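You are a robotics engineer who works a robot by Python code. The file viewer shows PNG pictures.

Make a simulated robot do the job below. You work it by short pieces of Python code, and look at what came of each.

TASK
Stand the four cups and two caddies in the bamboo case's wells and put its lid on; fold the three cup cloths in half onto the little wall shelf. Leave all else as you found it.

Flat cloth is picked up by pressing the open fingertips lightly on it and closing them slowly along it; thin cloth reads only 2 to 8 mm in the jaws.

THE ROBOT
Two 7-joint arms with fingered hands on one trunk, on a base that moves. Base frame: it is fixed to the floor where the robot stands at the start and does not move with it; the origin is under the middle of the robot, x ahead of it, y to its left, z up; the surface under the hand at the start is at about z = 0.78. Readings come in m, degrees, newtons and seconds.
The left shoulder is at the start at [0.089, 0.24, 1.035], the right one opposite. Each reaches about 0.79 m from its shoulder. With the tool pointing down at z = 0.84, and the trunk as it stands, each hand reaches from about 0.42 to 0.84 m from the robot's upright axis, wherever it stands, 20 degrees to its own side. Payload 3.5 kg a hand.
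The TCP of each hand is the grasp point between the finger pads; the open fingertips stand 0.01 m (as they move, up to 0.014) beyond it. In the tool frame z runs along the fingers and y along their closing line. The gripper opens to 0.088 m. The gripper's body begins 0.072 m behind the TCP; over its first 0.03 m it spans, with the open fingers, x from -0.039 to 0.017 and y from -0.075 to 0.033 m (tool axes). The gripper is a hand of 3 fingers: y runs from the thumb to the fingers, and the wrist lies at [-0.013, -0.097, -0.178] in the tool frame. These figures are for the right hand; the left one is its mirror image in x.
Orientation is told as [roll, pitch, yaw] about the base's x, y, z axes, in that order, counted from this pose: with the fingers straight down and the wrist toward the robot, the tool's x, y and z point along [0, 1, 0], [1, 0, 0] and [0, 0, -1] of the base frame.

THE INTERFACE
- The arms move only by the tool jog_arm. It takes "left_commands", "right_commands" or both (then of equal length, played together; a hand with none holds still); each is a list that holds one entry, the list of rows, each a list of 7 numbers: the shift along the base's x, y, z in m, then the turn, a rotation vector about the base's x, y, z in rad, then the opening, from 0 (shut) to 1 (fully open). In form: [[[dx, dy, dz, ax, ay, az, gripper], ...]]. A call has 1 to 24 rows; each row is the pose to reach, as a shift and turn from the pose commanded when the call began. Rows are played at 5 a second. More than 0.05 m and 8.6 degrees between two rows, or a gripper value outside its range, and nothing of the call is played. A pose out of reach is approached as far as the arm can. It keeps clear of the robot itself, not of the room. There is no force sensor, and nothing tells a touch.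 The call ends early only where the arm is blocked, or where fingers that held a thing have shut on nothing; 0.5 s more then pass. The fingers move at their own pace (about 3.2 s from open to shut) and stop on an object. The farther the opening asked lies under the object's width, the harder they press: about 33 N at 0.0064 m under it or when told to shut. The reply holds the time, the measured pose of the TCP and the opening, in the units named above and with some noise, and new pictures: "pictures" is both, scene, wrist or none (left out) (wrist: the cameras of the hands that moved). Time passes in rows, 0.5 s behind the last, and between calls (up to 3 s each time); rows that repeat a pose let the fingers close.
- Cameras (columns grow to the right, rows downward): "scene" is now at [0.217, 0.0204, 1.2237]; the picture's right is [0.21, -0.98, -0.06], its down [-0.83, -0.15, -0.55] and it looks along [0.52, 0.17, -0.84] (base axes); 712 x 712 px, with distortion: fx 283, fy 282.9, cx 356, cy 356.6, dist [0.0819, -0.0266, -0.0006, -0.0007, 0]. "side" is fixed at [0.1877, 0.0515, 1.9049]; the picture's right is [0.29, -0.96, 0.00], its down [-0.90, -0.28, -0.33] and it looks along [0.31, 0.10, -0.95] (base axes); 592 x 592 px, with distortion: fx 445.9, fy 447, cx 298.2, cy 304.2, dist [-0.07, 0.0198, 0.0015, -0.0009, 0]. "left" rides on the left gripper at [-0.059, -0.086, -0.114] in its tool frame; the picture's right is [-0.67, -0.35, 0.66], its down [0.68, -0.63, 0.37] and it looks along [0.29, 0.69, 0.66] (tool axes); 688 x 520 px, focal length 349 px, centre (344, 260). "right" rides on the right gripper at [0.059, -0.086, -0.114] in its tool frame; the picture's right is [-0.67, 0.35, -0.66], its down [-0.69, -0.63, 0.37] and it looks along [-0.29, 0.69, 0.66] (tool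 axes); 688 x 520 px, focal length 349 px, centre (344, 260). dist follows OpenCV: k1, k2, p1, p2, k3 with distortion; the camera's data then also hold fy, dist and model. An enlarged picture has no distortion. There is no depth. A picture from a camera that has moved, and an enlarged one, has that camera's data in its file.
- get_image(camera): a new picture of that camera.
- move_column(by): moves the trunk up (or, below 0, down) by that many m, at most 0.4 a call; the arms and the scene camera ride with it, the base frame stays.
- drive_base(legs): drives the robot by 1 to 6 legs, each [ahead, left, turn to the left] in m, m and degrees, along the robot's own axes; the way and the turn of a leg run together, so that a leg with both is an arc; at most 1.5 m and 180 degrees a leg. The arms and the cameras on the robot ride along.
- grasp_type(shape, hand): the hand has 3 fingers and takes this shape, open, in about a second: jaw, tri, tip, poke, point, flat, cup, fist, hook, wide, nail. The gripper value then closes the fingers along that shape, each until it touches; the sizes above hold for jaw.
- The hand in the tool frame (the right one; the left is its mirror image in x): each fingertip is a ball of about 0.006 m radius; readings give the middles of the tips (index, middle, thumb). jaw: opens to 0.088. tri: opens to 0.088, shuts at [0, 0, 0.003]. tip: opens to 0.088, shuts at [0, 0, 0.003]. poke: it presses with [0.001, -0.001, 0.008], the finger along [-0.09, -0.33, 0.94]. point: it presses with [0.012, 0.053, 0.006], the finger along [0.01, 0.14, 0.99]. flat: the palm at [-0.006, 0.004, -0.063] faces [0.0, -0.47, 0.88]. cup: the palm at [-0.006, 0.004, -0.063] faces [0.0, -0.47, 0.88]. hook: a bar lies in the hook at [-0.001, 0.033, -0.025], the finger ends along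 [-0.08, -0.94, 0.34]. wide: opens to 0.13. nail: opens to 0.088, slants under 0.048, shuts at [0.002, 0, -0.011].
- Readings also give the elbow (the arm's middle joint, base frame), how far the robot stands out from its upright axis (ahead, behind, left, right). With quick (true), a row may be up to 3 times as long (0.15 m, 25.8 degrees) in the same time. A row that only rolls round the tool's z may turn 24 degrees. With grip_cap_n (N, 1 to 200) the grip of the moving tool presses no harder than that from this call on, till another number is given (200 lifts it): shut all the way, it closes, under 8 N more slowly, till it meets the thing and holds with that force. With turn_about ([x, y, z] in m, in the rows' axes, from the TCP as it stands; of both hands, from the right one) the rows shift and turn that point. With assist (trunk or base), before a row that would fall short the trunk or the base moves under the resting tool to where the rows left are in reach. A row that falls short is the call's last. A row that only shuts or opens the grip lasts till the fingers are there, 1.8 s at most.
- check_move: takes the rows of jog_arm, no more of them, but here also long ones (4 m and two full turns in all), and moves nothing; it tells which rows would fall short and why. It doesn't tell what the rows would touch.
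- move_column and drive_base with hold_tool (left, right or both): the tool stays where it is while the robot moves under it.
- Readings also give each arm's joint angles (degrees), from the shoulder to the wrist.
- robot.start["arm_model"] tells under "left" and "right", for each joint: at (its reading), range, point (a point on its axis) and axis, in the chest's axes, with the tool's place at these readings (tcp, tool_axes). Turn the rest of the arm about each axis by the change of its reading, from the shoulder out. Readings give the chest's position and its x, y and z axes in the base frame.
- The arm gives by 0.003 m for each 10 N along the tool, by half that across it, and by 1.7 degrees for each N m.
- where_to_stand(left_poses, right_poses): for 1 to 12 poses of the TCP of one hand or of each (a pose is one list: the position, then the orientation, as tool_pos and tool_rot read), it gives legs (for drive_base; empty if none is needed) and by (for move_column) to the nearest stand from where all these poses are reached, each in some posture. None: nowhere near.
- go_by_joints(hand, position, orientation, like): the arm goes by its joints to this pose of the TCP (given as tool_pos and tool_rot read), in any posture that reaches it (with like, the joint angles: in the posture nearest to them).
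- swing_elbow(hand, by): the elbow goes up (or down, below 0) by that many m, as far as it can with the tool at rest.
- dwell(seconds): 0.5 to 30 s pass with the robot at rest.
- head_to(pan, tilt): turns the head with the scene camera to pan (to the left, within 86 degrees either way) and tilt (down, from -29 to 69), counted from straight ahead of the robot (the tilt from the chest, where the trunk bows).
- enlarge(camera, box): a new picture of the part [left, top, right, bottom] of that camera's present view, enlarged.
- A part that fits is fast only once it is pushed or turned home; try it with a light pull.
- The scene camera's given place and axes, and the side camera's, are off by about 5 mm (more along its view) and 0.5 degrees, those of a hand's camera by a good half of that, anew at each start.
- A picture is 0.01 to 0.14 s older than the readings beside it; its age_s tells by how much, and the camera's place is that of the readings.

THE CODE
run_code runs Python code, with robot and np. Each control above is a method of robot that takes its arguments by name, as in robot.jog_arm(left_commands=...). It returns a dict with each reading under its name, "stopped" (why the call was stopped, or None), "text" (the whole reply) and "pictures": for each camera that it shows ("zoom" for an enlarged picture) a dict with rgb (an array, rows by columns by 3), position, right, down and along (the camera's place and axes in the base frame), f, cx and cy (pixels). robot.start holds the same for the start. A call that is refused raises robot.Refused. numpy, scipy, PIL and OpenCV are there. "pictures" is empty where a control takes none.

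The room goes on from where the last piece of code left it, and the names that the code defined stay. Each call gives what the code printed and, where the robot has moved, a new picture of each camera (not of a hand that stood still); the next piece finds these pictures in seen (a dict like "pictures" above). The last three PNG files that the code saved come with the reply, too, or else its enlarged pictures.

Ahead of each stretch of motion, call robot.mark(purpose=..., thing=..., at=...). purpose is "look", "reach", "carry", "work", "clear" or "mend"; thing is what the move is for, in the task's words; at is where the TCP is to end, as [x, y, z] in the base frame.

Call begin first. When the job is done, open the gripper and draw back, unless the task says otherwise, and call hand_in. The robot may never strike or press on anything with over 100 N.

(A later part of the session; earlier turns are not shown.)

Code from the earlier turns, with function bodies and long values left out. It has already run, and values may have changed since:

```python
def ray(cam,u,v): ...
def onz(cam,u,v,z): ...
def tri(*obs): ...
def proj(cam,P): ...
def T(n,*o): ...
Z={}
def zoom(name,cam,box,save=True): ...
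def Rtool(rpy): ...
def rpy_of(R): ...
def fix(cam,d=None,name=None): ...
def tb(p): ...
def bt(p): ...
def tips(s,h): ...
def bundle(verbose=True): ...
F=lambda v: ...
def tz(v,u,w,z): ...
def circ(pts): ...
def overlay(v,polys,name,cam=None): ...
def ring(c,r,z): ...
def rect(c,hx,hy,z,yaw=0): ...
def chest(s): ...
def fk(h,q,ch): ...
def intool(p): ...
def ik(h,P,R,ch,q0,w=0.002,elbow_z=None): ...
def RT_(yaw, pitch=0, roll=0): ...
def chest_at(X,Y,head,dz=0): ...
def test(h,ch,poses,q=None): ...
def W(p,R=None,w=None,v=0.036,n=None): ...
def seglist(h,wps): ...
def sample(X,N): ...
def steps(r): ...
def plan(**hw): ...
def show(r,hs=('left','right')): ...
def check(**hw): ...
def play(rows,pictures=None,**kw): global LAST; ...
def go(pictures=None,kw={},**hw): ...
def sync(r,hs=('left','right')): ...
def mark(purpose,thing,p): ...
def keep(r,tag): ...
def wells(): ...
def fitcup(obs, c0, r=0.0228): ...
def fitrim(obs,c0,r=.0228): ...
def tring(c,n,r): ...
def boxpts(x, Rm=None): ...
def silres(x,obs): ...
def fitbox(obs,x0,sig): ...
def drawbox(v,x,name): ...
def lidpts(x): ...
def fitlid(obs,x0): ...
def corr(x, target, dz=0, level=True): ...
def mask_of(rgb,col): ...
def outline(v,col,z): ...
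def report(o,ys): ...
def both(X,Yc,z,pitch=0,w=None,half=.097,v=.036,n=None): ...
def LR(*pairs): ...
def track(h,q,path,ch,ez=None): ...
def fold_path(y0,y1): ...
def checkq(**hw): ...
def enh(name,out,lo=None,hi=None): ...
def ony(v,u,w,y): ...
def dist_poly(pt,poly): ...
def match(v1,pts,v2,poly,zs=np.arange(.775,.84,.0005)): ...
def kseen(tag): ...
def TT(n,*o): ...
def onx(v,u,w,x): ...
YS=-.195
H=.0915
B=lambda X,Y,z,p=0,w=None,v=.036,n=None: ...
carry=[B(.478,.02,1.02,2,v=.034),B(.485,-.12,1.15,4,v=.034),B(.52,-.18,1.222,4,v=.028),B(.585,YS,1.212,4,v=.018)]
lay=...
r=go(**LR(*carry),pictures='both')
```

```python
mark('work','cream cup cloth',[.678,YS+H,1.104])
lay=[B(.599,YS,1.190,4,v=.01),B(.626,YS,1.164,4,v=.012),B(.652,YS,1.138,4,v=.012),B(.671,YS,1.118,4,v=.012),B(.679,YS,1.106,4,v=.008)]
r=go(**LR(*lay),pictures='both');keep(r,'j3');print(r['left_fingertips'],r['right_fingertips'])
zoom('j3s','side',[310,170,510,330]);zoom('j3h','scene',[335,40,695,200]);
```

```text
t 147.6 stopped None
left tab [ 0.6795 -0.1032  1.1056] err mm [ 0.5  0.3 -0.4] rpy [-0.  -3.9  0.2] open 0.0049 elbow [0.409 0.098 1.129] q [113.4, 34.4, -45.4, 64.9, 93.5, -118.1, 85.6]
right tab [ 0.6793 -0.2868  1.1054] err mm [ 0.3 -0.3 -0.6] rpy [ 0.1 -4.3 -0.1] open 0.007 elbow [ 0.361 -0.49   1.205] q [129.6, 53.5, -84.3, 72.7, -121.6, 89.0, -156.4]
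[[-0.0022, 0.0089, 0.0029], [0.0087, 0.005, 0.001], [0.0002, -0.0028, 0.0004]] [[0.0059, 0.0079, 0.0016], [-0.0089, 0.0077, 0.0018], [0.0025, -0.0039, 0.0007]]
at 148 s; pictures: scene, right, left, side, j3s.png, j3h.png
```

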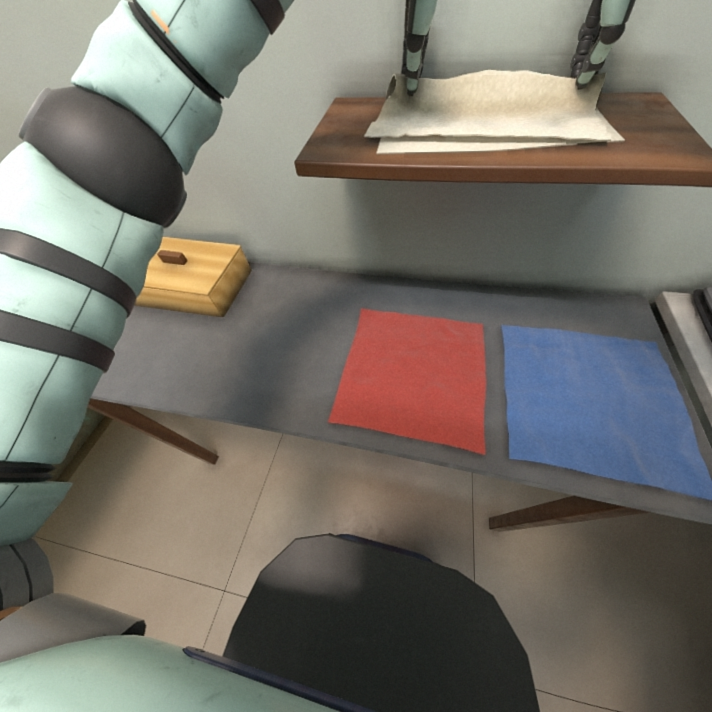

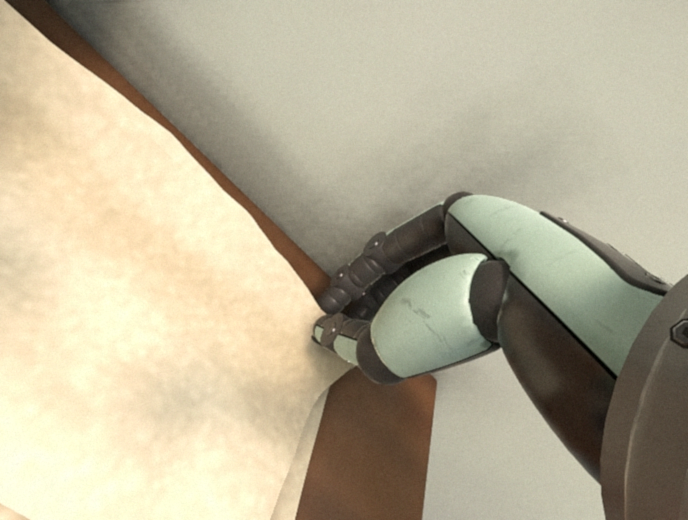

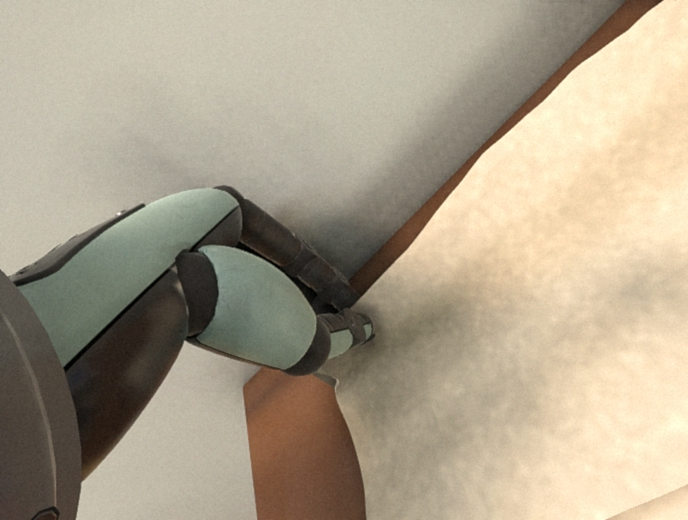

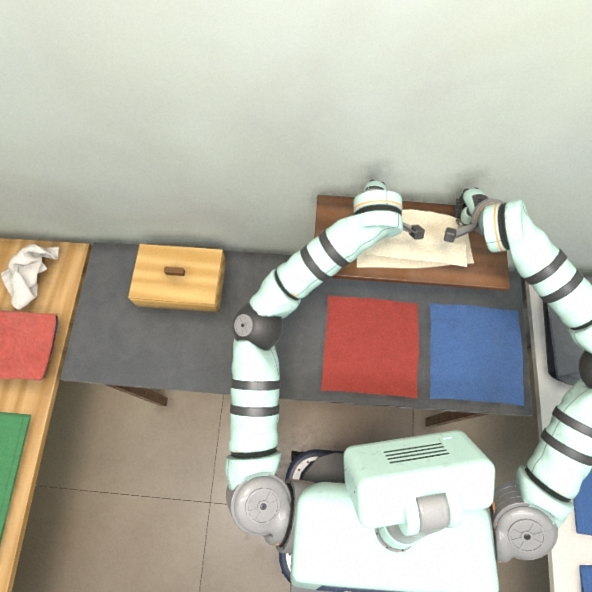

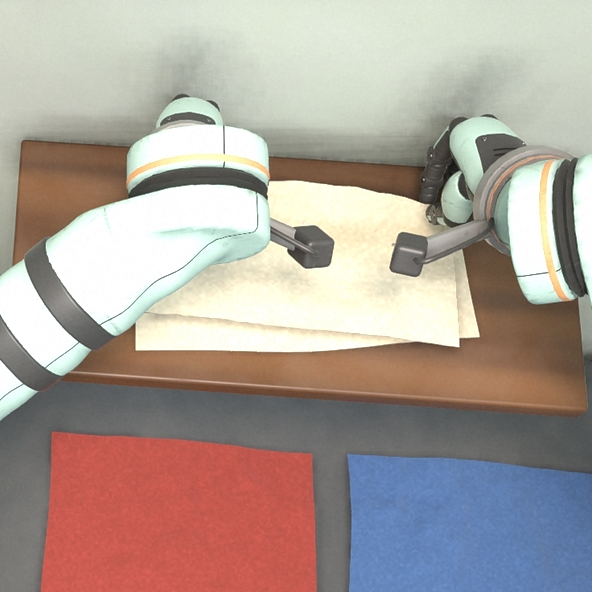

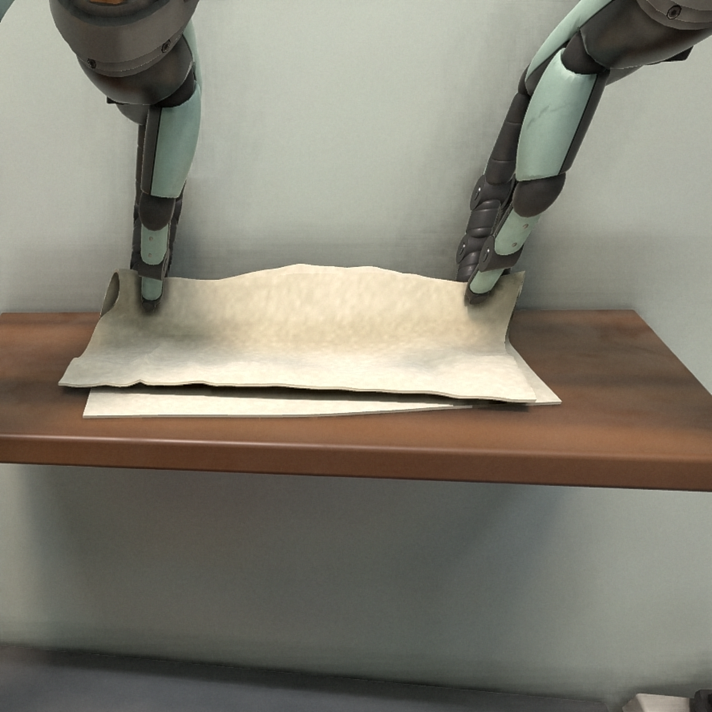

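```python
def corners(vs,vh,L):
    for n,a,b in L: TT(n,(vs,*a),(vh,*b))
corners('j3s','j3h',[('bottom L',(135,350),(82,416)),('bottom R',(480,337),(561,403)),('top R',(459,347),(536,400))]);print('top L',tz('j3h',57,383,1.088),tz('j3s',148,314,1.088))
yl,yr=YS+H,YS-H
r=go(left=[W([.672,yl-.001,1.100],n=3),W([.662,yl-.003,1.097],n=4)],right=[W([.679,yr-.001,1.099],n=3),W([.679,yr-.003,1.096],n=4)],pictures='both')
zoom('j4s','side',[310,170,510,330]);zoom('j4h','scene',[335,40,695,200]);
```

```text
bottom L [ 0.5642 -0.0819  1.0816] [0.0002, 0.0002]
bottom R [ 0.5941 -0.3197  1.0817] [0.0008, 0.0008]
top R [ 0.5827 -0.3029  1.0871] [0.0007, 0.0007]
top L [ 0.5871 -0.0634  1.088 ] [ 0.5893 -0.0893  1.088 ]
t 149.2 stopped None
left tab [ 0.6623 -0.1059  1.0971] err mm [0.3 0.6 0.1] rpy [ 0.1 -3.9  0.1] open 0.0049 elbow [0.409 0.11  1.123] q [111.8, 36.4, -46.2, 71.8, 96.2, -120.7, 91.3]
right tab [ 0.6793 -0.2897  1.096 ] err mm [ 0.3 -0.2  0. ] rpy [ 0.1 -4.3 -0.1] open 0.007 elbow [ 0.361 -0.495  1.201] q [128.5, 54.3, -84.3, 74.3, -122.0, 88.0, -155.2]
at 149 s; pictures: scene, right, left, side, j4s.png, j4h.png
```

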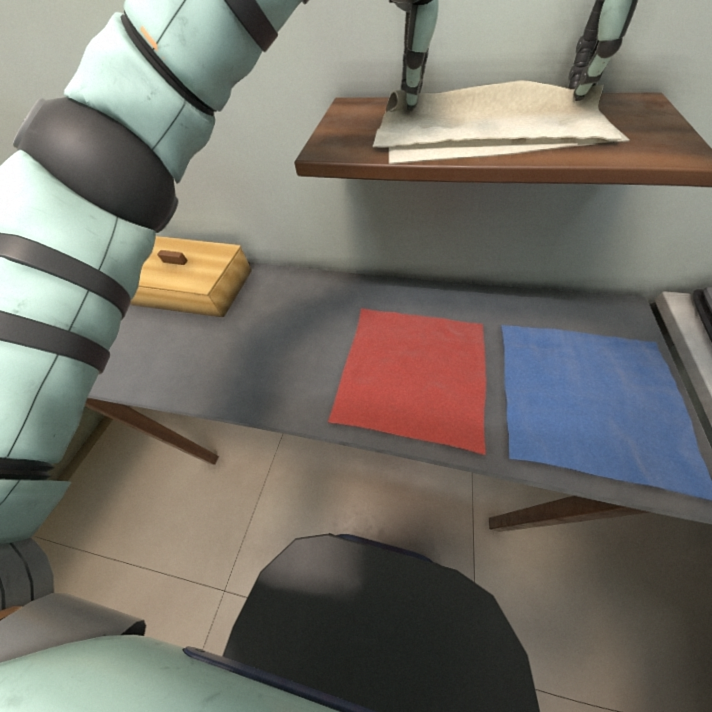

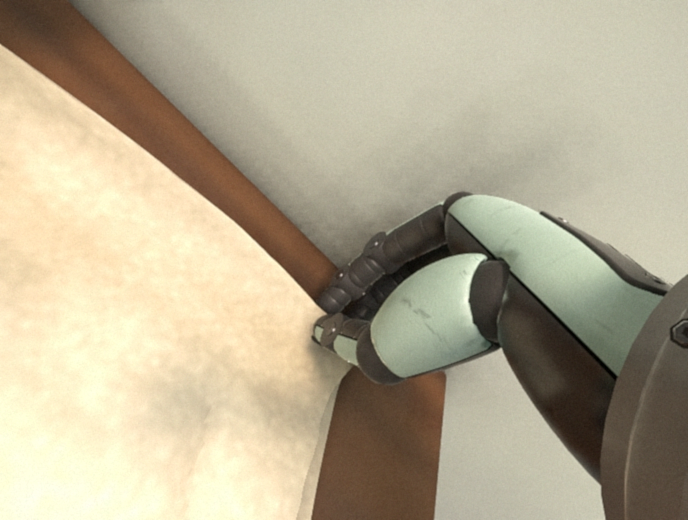

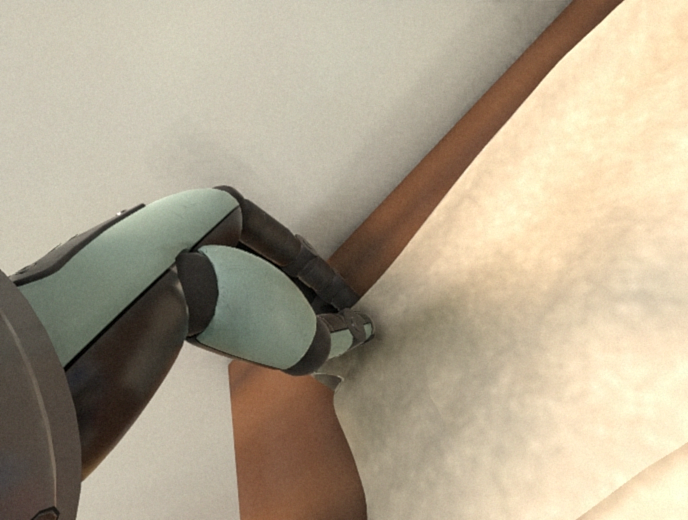

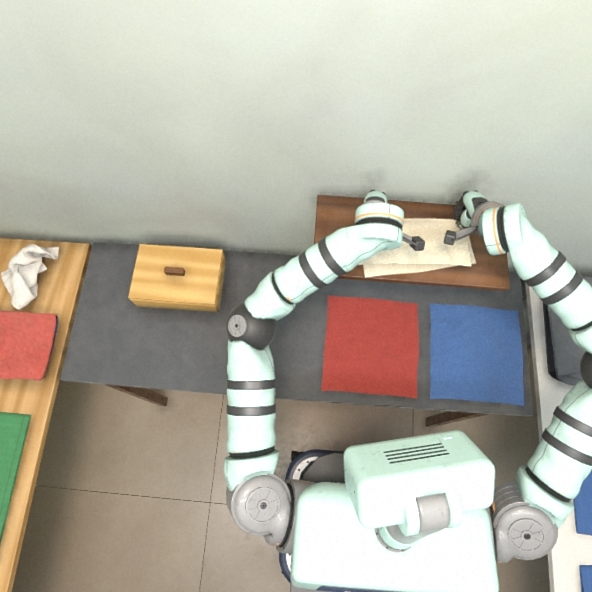

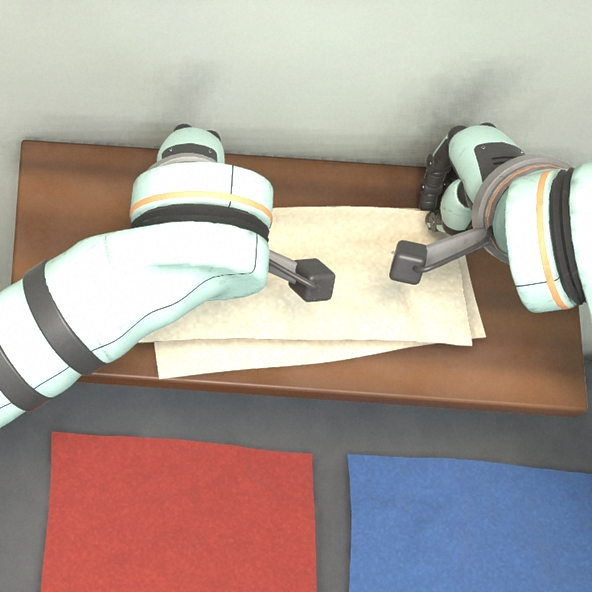

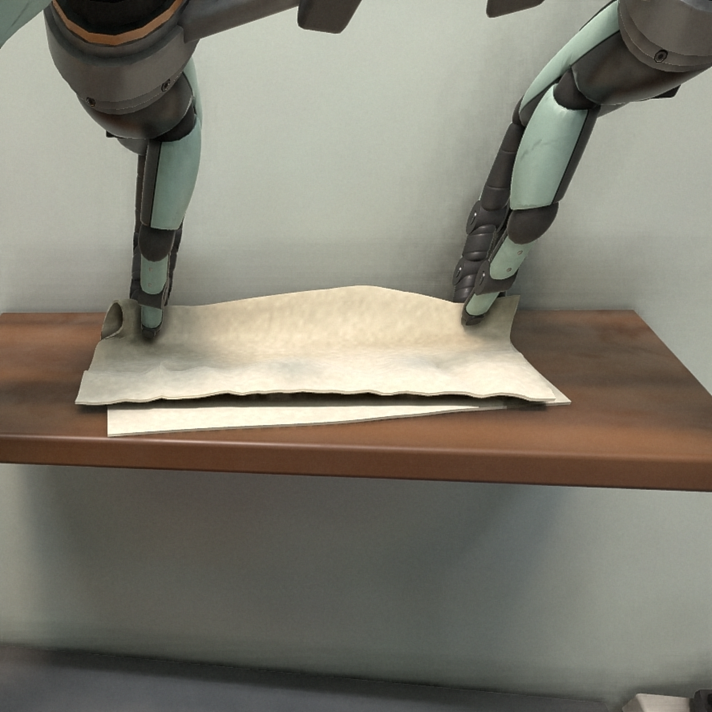

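```python
r=go(left=[W([.682,yl-.002,1.097],n=4)])
mark('clear','cream cup cloth',[.66,yl,1.15])
r=go(left=[W(None,w=.022,n=4),W([.682,yl-.002,1.115],w=.026,n=3),W([.668,yl,1.145],w=.034,n=2)],right=[W(None,w=.022,n=4),W([.679,yr-.003,1.115],w=.026,n=3),W([.668,yr-.003,1.145],w=.034,n=2)],pictures='both')
zoom('j5s','side',[310,170,510,330]);zoom('j5h','scene',[335,40,695,200]);
```

```text
t 150.4 stopped None
left tab [ 0.6819 -0.1056  1.0973] err mm [-0.1 -0.1  0.3] rpy [ 0.  -3.8  0.2] open 0.0049 elbow [0.41  0.097 1.124] q [112.6, 34.0, -45.7, 65.0, 92.5, -117.1, 85.4]
t 153.7 stopped None
left tab [ 0.6682 -0.1037  1.1453] err mm [ 0.2 -0.2  0.3] rpy [-0.  -3.9  0.2] open 0.0308 elbow [0.403 0.088 1.154] q [118.3, 33.9, -44.6, 61.1, 97.2, -122.2, 85.9]
right tab [ 0.6683 -0.2892  1.1445] err mm [ 0.3  0.3 -0.5] rpy [ 0.1 -4.3 -0.1] open 0.0313 elbow [ 0.353 -0.484  1.224] q [134.0, 53.3, -84.8, 69.4, -119.7, 92.8, -161.0]
at 154 s; pictures: scene, right, left, side, j5s.png, j5h.png
```

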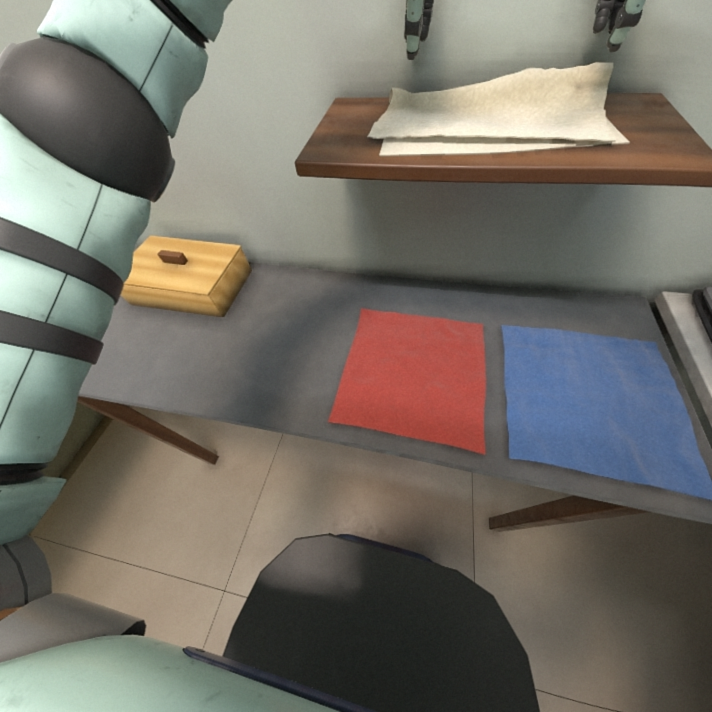

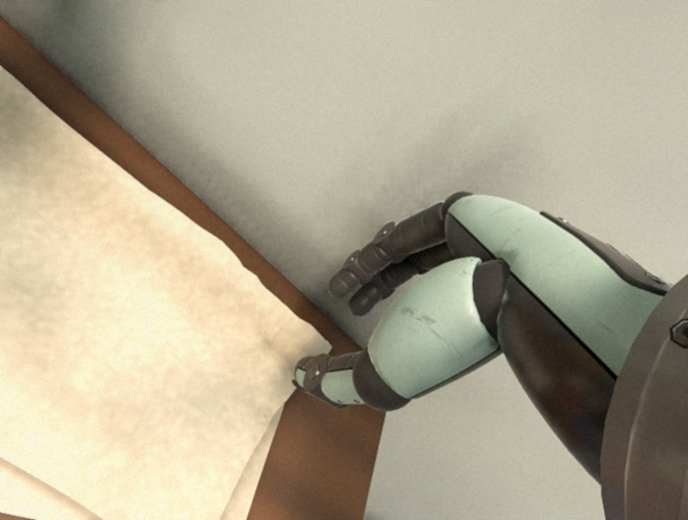

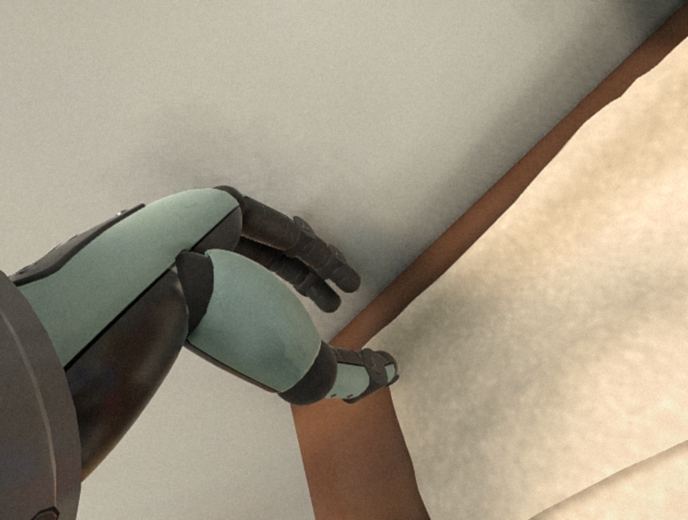

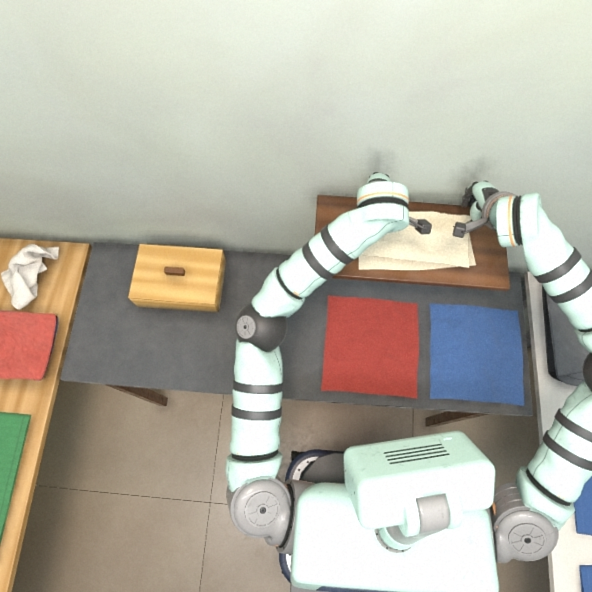

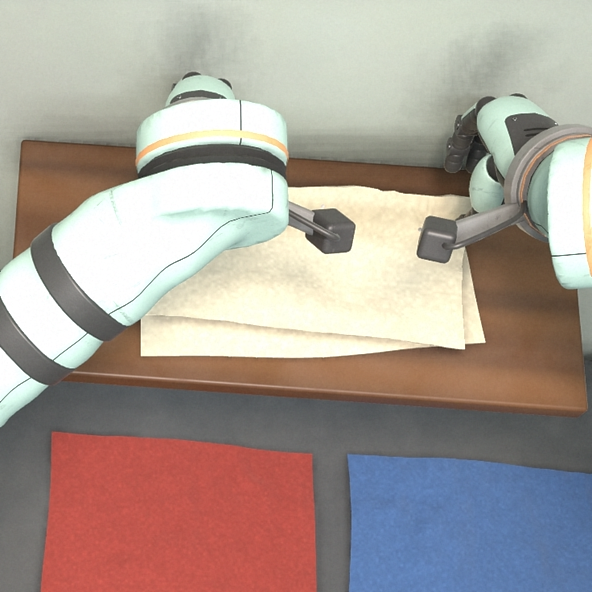

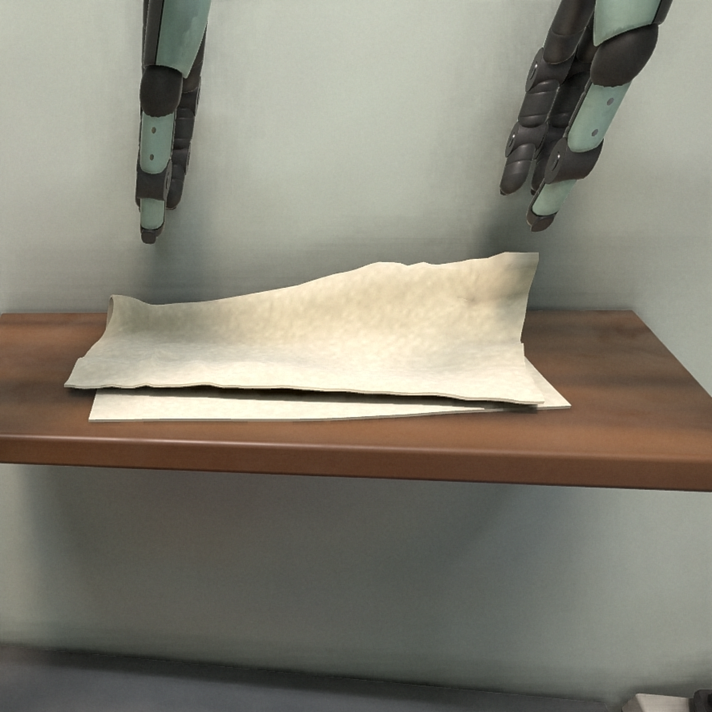

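```python
kseen('j6')
zoom('j6a','scene',[560,45,660,155]);zoom('j6b','scene',[350,70,450,170]);zoom('j6r','right',[170,300,390,520])
TT('crest R',('j5h',538,252),('j6_right',332,347))
corners('j5s','j5h',[('bottom L',(141,356),(89,421)),('bottom R',(485,343),(571,406)),('top R',(465,349),(544,402))])
print('top L',tz('j5h',64,384,1.088),'crest L',onx('j5h',112,295,.69))
```

```text
crest R [ 0.6808 -0.3069  1.1176] [0.0011, 0.0011]
bottom L [ 0.5604 -0.0863  1.0809] [0.0001, 0.0001]
bottom R [ 0.5895 -0.3229  1.0824] [0.0007, 0.0007]
top R [ 0.5817 -0.3069  1.0868] [0.0008, 0.0008]
top L [ 0.5862 -0.0674  1.088 ] crest L [ 0.69   -0.0779  1.0979]
at 154 s; pictures: j6a.png, j6b.png, j6r.png
```

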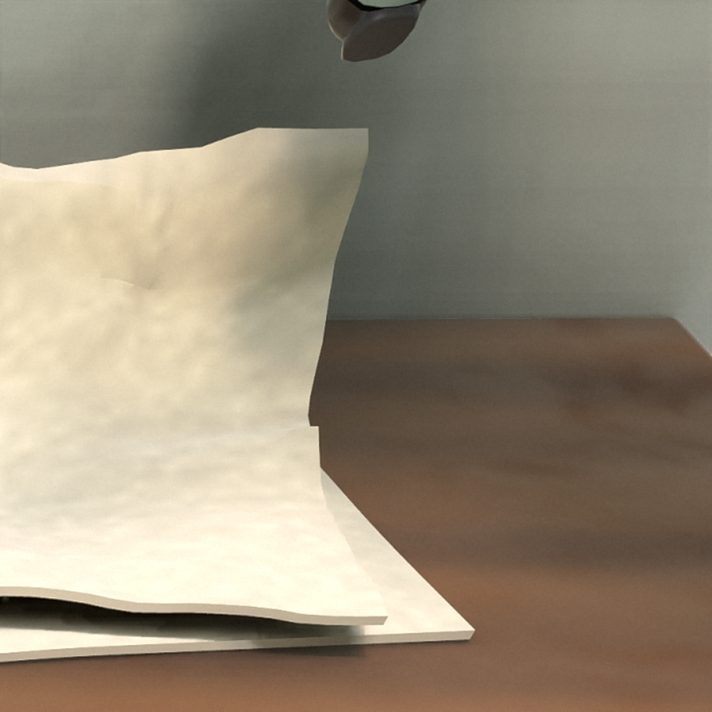

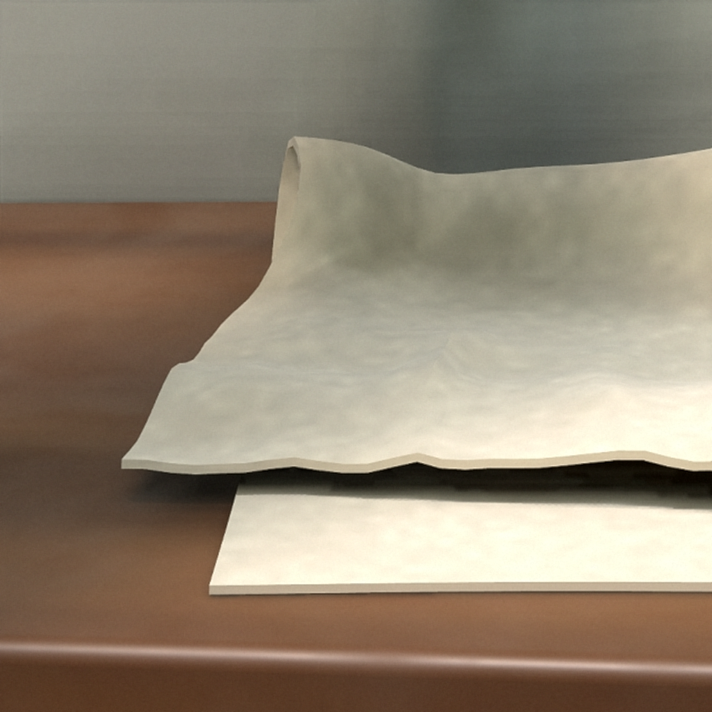

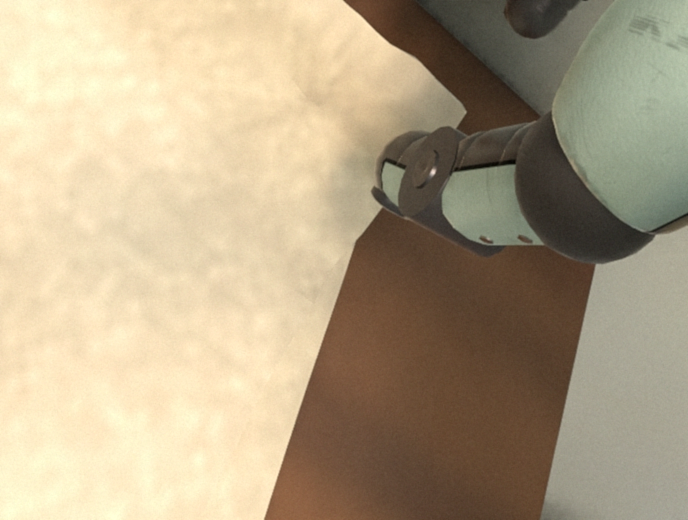

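```python
mark('mend','cream cup cloth',[.668,-.103,1.118])
r=go(left=[W([.681,-.103,1.112],w=.026,n=3),W([.683,-.103,1.0925],n=3),W(None,w=0,n=5)],pictures='wrist');keep(r,'k1');print(r['left_fingertips'])
zoom('k1h','scene',[350,60,450,170]);
```

```text
t 157.0 stopped None
left tab [ 0.6829 -0.1029  1.093 ] err mm [-0.1  0.1  0.5] rpy [-0.  -3.9  0.2] open 0.0065 elbow [0.41  0.1   1.121] q [111.8, 34.4, -45.5, 65.7, 92.1, -116.8, 85.3]
[[-0.0011, 0.0064, 0.0022], [0.0102, 0.0048, 0.0014], [0.0011, -0.0028, 0.0002]]
at 157 s; pictures: scene, left, side, k1h.png
```

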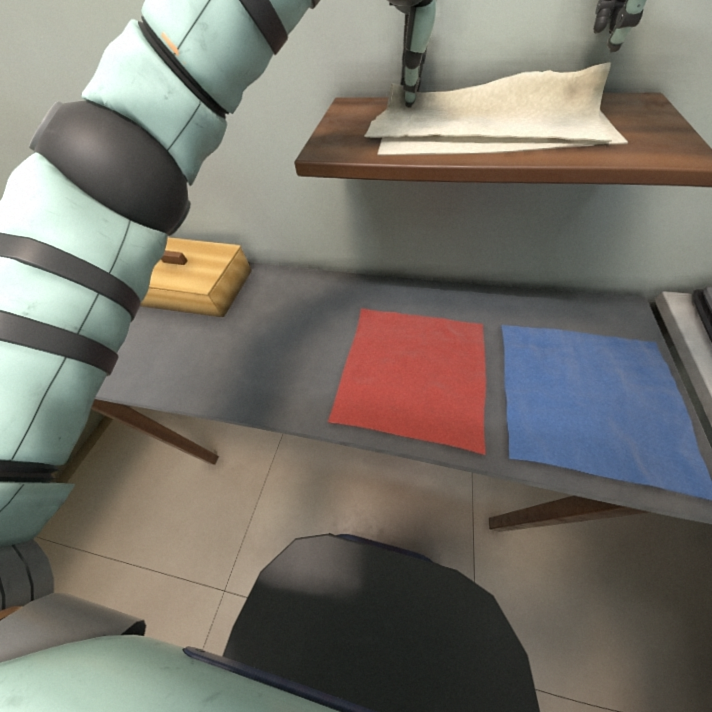

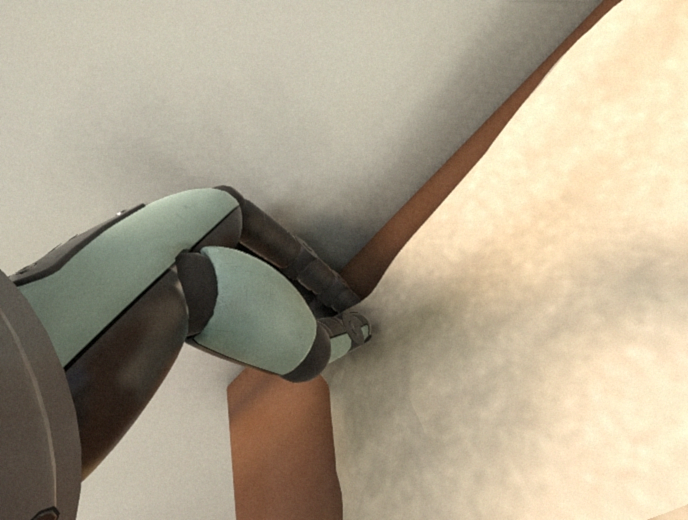

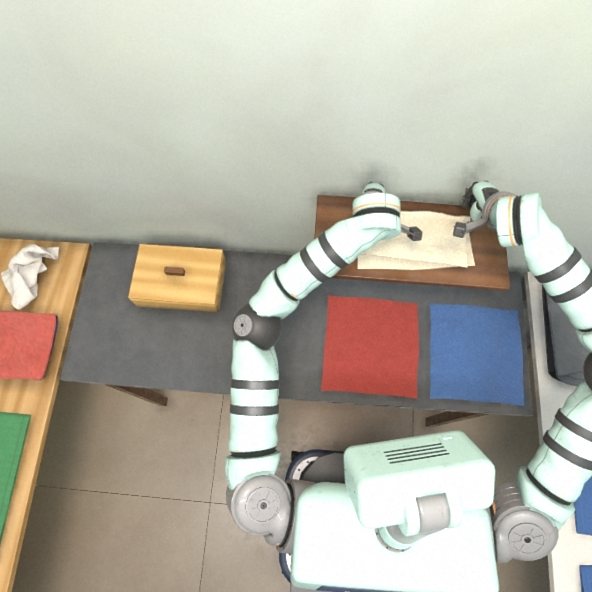

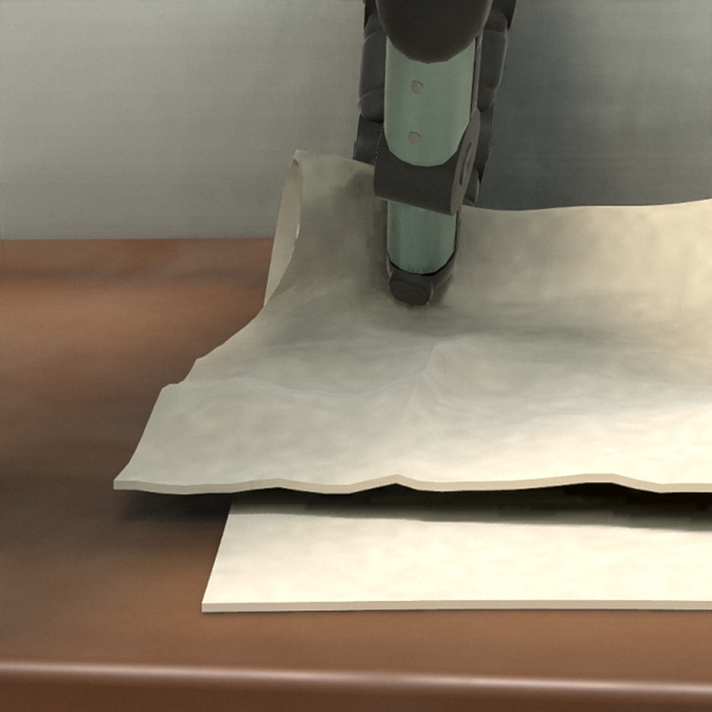

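```python
r=go(left=[W([.684,-.103,1.112],n=3),W([.679,-.103,1.126],n=2),W([.669,-.103,1.121],n=3)],pictures='wrist');keep(r,'k2');print(r['left_fingertips'])
zoom('k2s','side',[310,170,510,330]);zoom('k2h','scene',[335,40,695,200]);
```

```text
t 159.0 stopped None
left tab [ 0.6686 -0.1029  1.1205] err mm [-0.4  0.1 -0.5] rpy [ 0.  -3.9  0.1] open 0.0054 elbow [0.406 0.099 1.137] q [114.8, 35.1, -45.0, 66.1, 96.2, -121.2, 87.8]
[[-0.0011, 0.0064, 0.0022], [0.009, 0.005, 0.0013], [0.0011, -0.0028, 0.0002]]
at 159 s; pictures: scene, left, side, k2s.png, k2h.png
```

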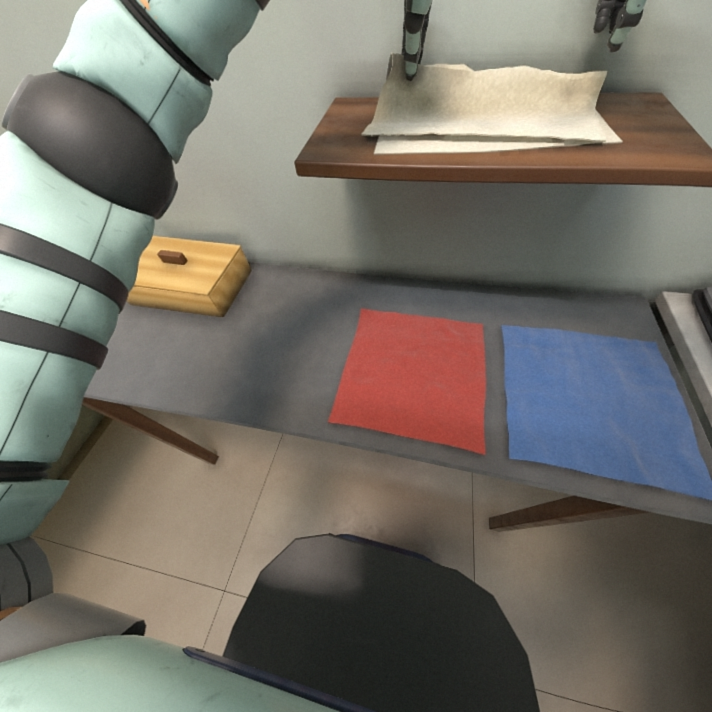

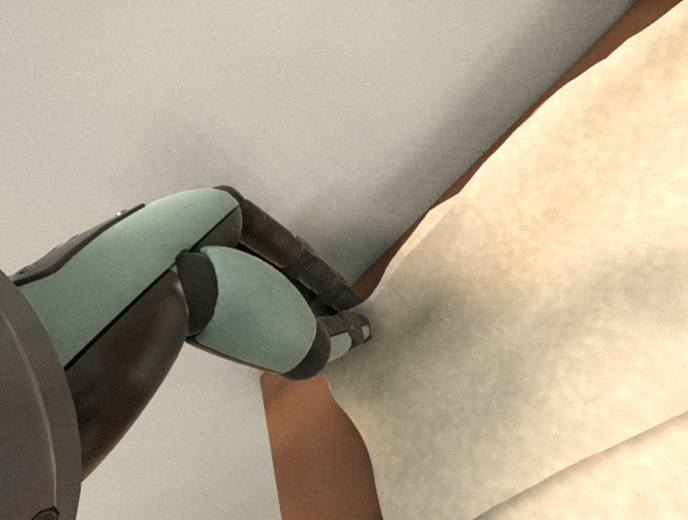

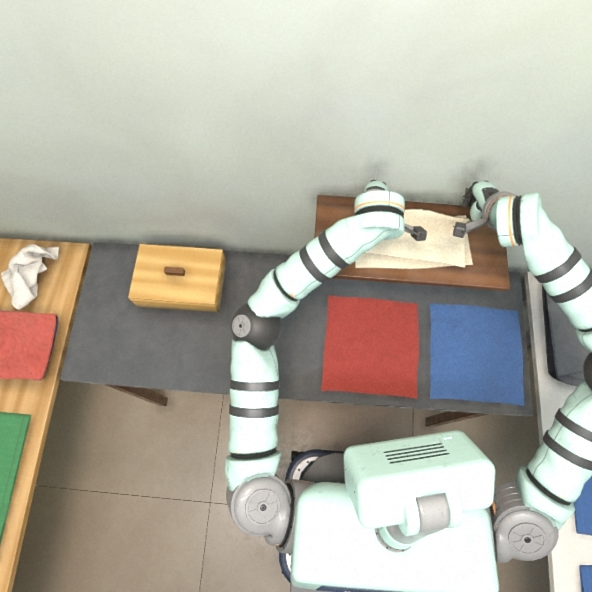

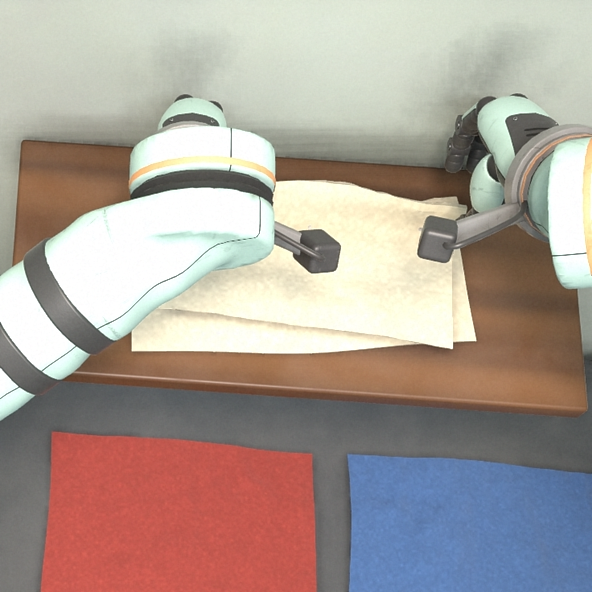

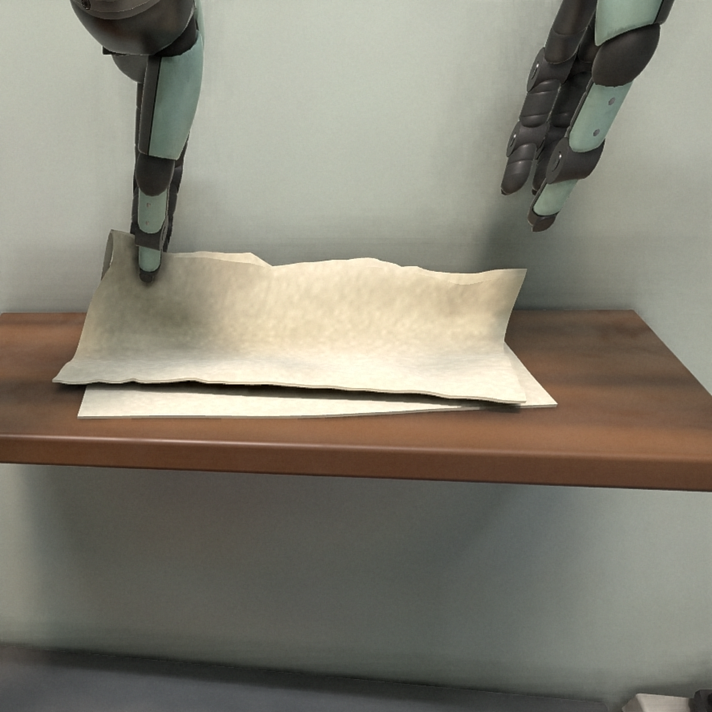

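```python
r=go(left=[W([.662,-.105,1.113],n=2),W([.655,-.107,1.106],n=3)],pictures='wrist');keep(r,'k3');print(r['left_fingertips'])
zoom('k3s','side',[310,170,510,330]);zoom('k3h','scene',[335,40,695,200]);
```

```text
t 160.5 stopped None
left tab [ 0.6546 -0.1073  1.1061] err mm [-0.4 -0.3  0.1] rpy [ 0.1 -3.9  0.2] open 0.0054 elbow [0.408 0.11  1.129] q [112.8, 36.7, -46.1, 72.7, 98.2, -122.8, 93.1]
[[-0.0011, 0.0064, 0.0022], [0.009, 0.005, 0.0013], [0.0011, -0.0028, 0.0002]]
at 161 s; pictures: scene, left, side, k3s.png, k3h.png
```

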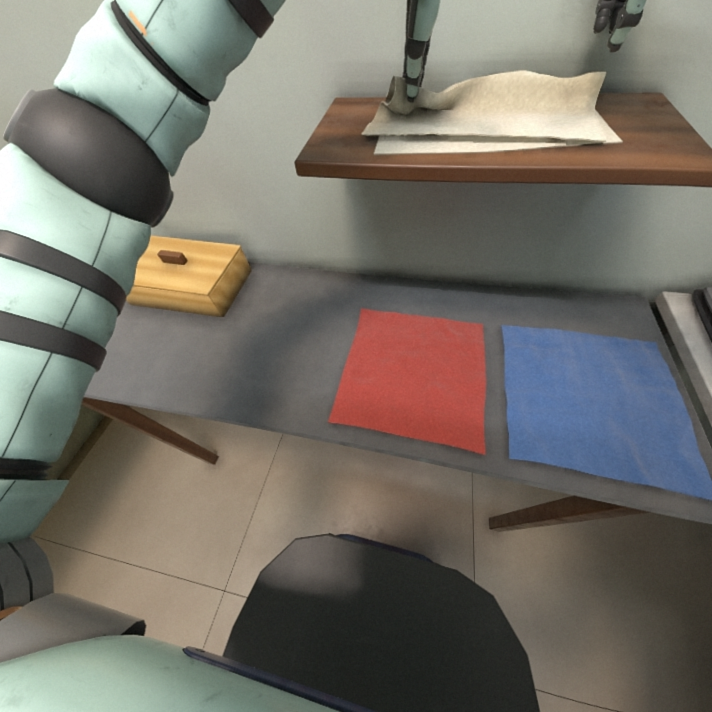

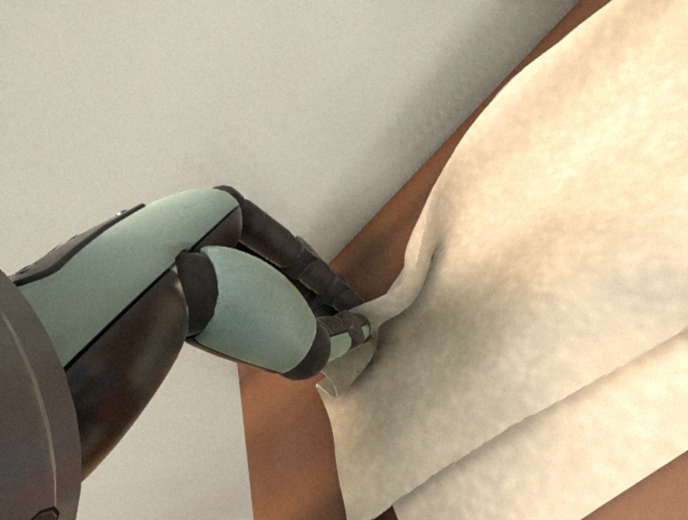

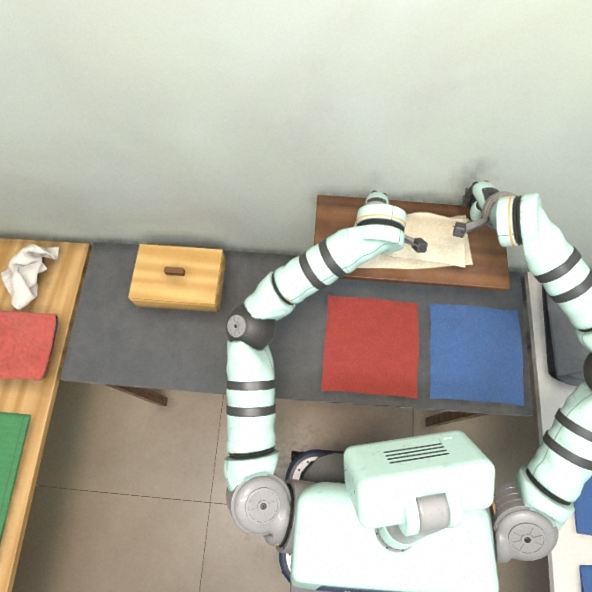

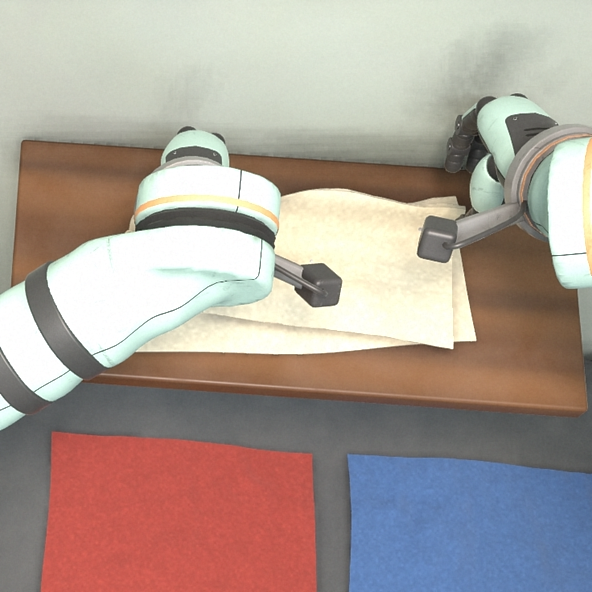

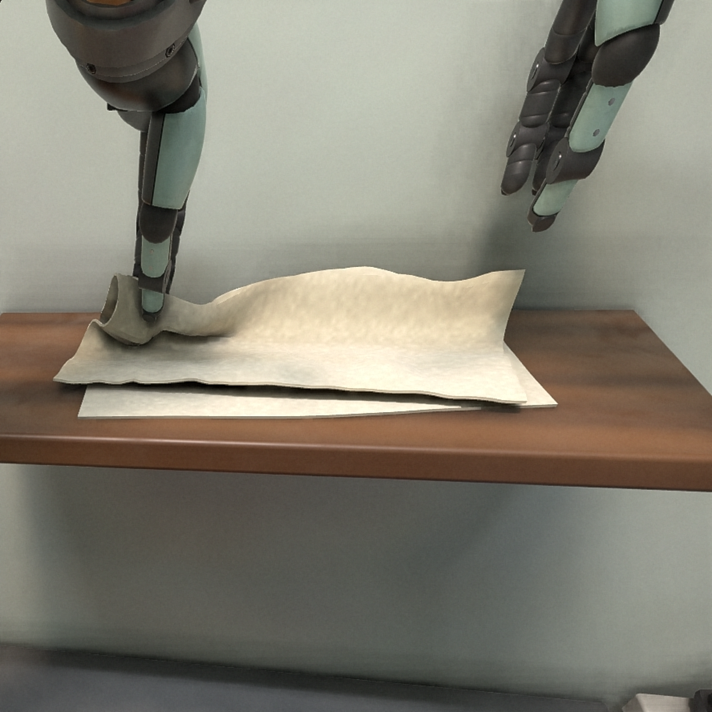

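```python
kseen('k4')
g=robot.get_image(camera='right')['pictures']['right'];g['cam']='right';Z['k4_right']=g
TT('crest end',('k3h',525,269),('k3s',466,206))
for X in(.67,.68,.69): print(X,[onx('k3h',*q,X) for q in[(480,276),(440,282),(375,266)]])
print([tz('k3s',*q,1.108) for q in[(466,206),(420,203),(380,193),(340,187)]])
corners('k3s','k3h',[('bottom R',(476,341),(557,405)),('top R',(453,349),(527,402))])
print('bottom L',tz('k3h',78,416,1.081),'top L',tz('k3h',53,380,1.088))
zoom('k4r','right',[130,220,390,520]);
```

```text
crest end [ 0.6792 -0.3033  1.1109] [0.0006, 0.0006]
0.67 [array([ 0.67  , -0.2794,  1.1104]), array([ 0.67  , -0.2608,  1.1081]), array([ 0.67  , -0.225 ,  1.1149])]
0.68 [array([ 0.68  , -0.2823,  1.1079]), array([ 0.68  , -0.2633,  1.1055]), array([ 0.68  , -0.2267,  1.1125])]
0.69 [array([ 0.69  , -0.2853,  1.1053]), array([ 0.69  , -0.2658,  1.1029]), array([ 0.69  , -0.2284,  1.11  ])]
[array([ 0.6809, -0.3051,  1.108 ]), array([ 0.6806, -0.2731,  1.108 ]), array([ 0.6862, -0.2454,  1.108 ]), array([ 0.6887, -0.2176,  1.108 ])]
bottom R [ 0.5906 -0.3168  1.0821] [0.0007, 0.0007]
top R [ 0.581  -0.2989  1.0868] [0.0007, 0.0007]
bottom L [ 0.5653 -0.0792  1.081 ] top L [ 0.5907 -0.0602  1.088 ]
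at 161 s; pictures: k4r.png
```

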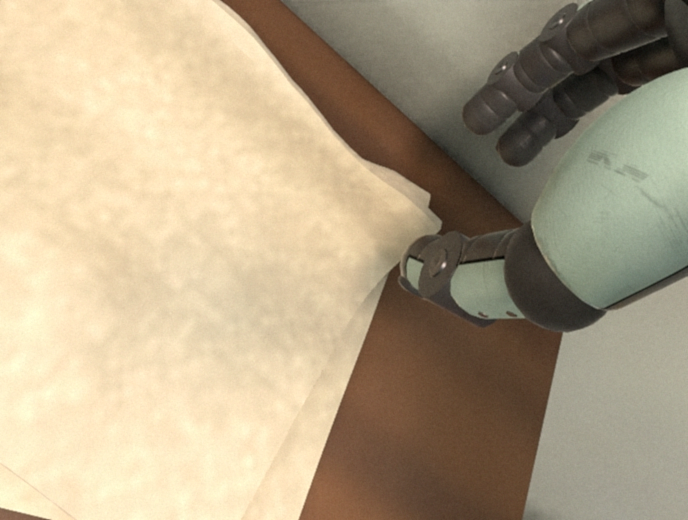

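```python
mark('mend','cream cup cloth',[.683,-.281,1.097])
r=go(left=[W([.668,-.104,1.118],n=3),W([.678,-.103,1.112],n=3),W(None,n=7)],right=[W([.682,-.282,1.122],n=3),W([.683,-.281,1.096],n=3),W(None,w=0,n=7)],pictures='wrist');keep(r,'k5');print(r['left_fingertips'],r['right_fingertips'])
zoom('k5h','scene',[335,40,695,200]);
```

```text
t 164.3 stopped None
left tab [ 0.6777 -0.1034  1.1122] err mm [-0.3 -0.4  0.2] rpy [-0.  -3.9  0.2] open 0.0054 elbow [0.408 0.096 1.133] q [114.2, 34.2, -45.1, 64.3, 94.0, -118.9, 85.7]
right tab [ 0.6834 -0.2814  1.0954] err mm [ 0.4 -0.4 -0.6] rpy [ 0.1 -4.3 -0.1] open 0.0081 elbow [ 0.365 -0.486  1.202] q [128.8, 52.5, -84.8, 72.5, -121.6, 87.7, -155.1]
[[-0.0011, 0.0064, 0.0022], [0.009, 0.005, 0.0013], [0.0011, -0.0028, 0.0002]] [[0.0059, 0.0069, 0.0025], [-0.0101, 0.0096, 0.0021], [0.0021, -0.0043, -0.0008]]
at 164 s; pictures: scene, right, left, side, k5h.png
```

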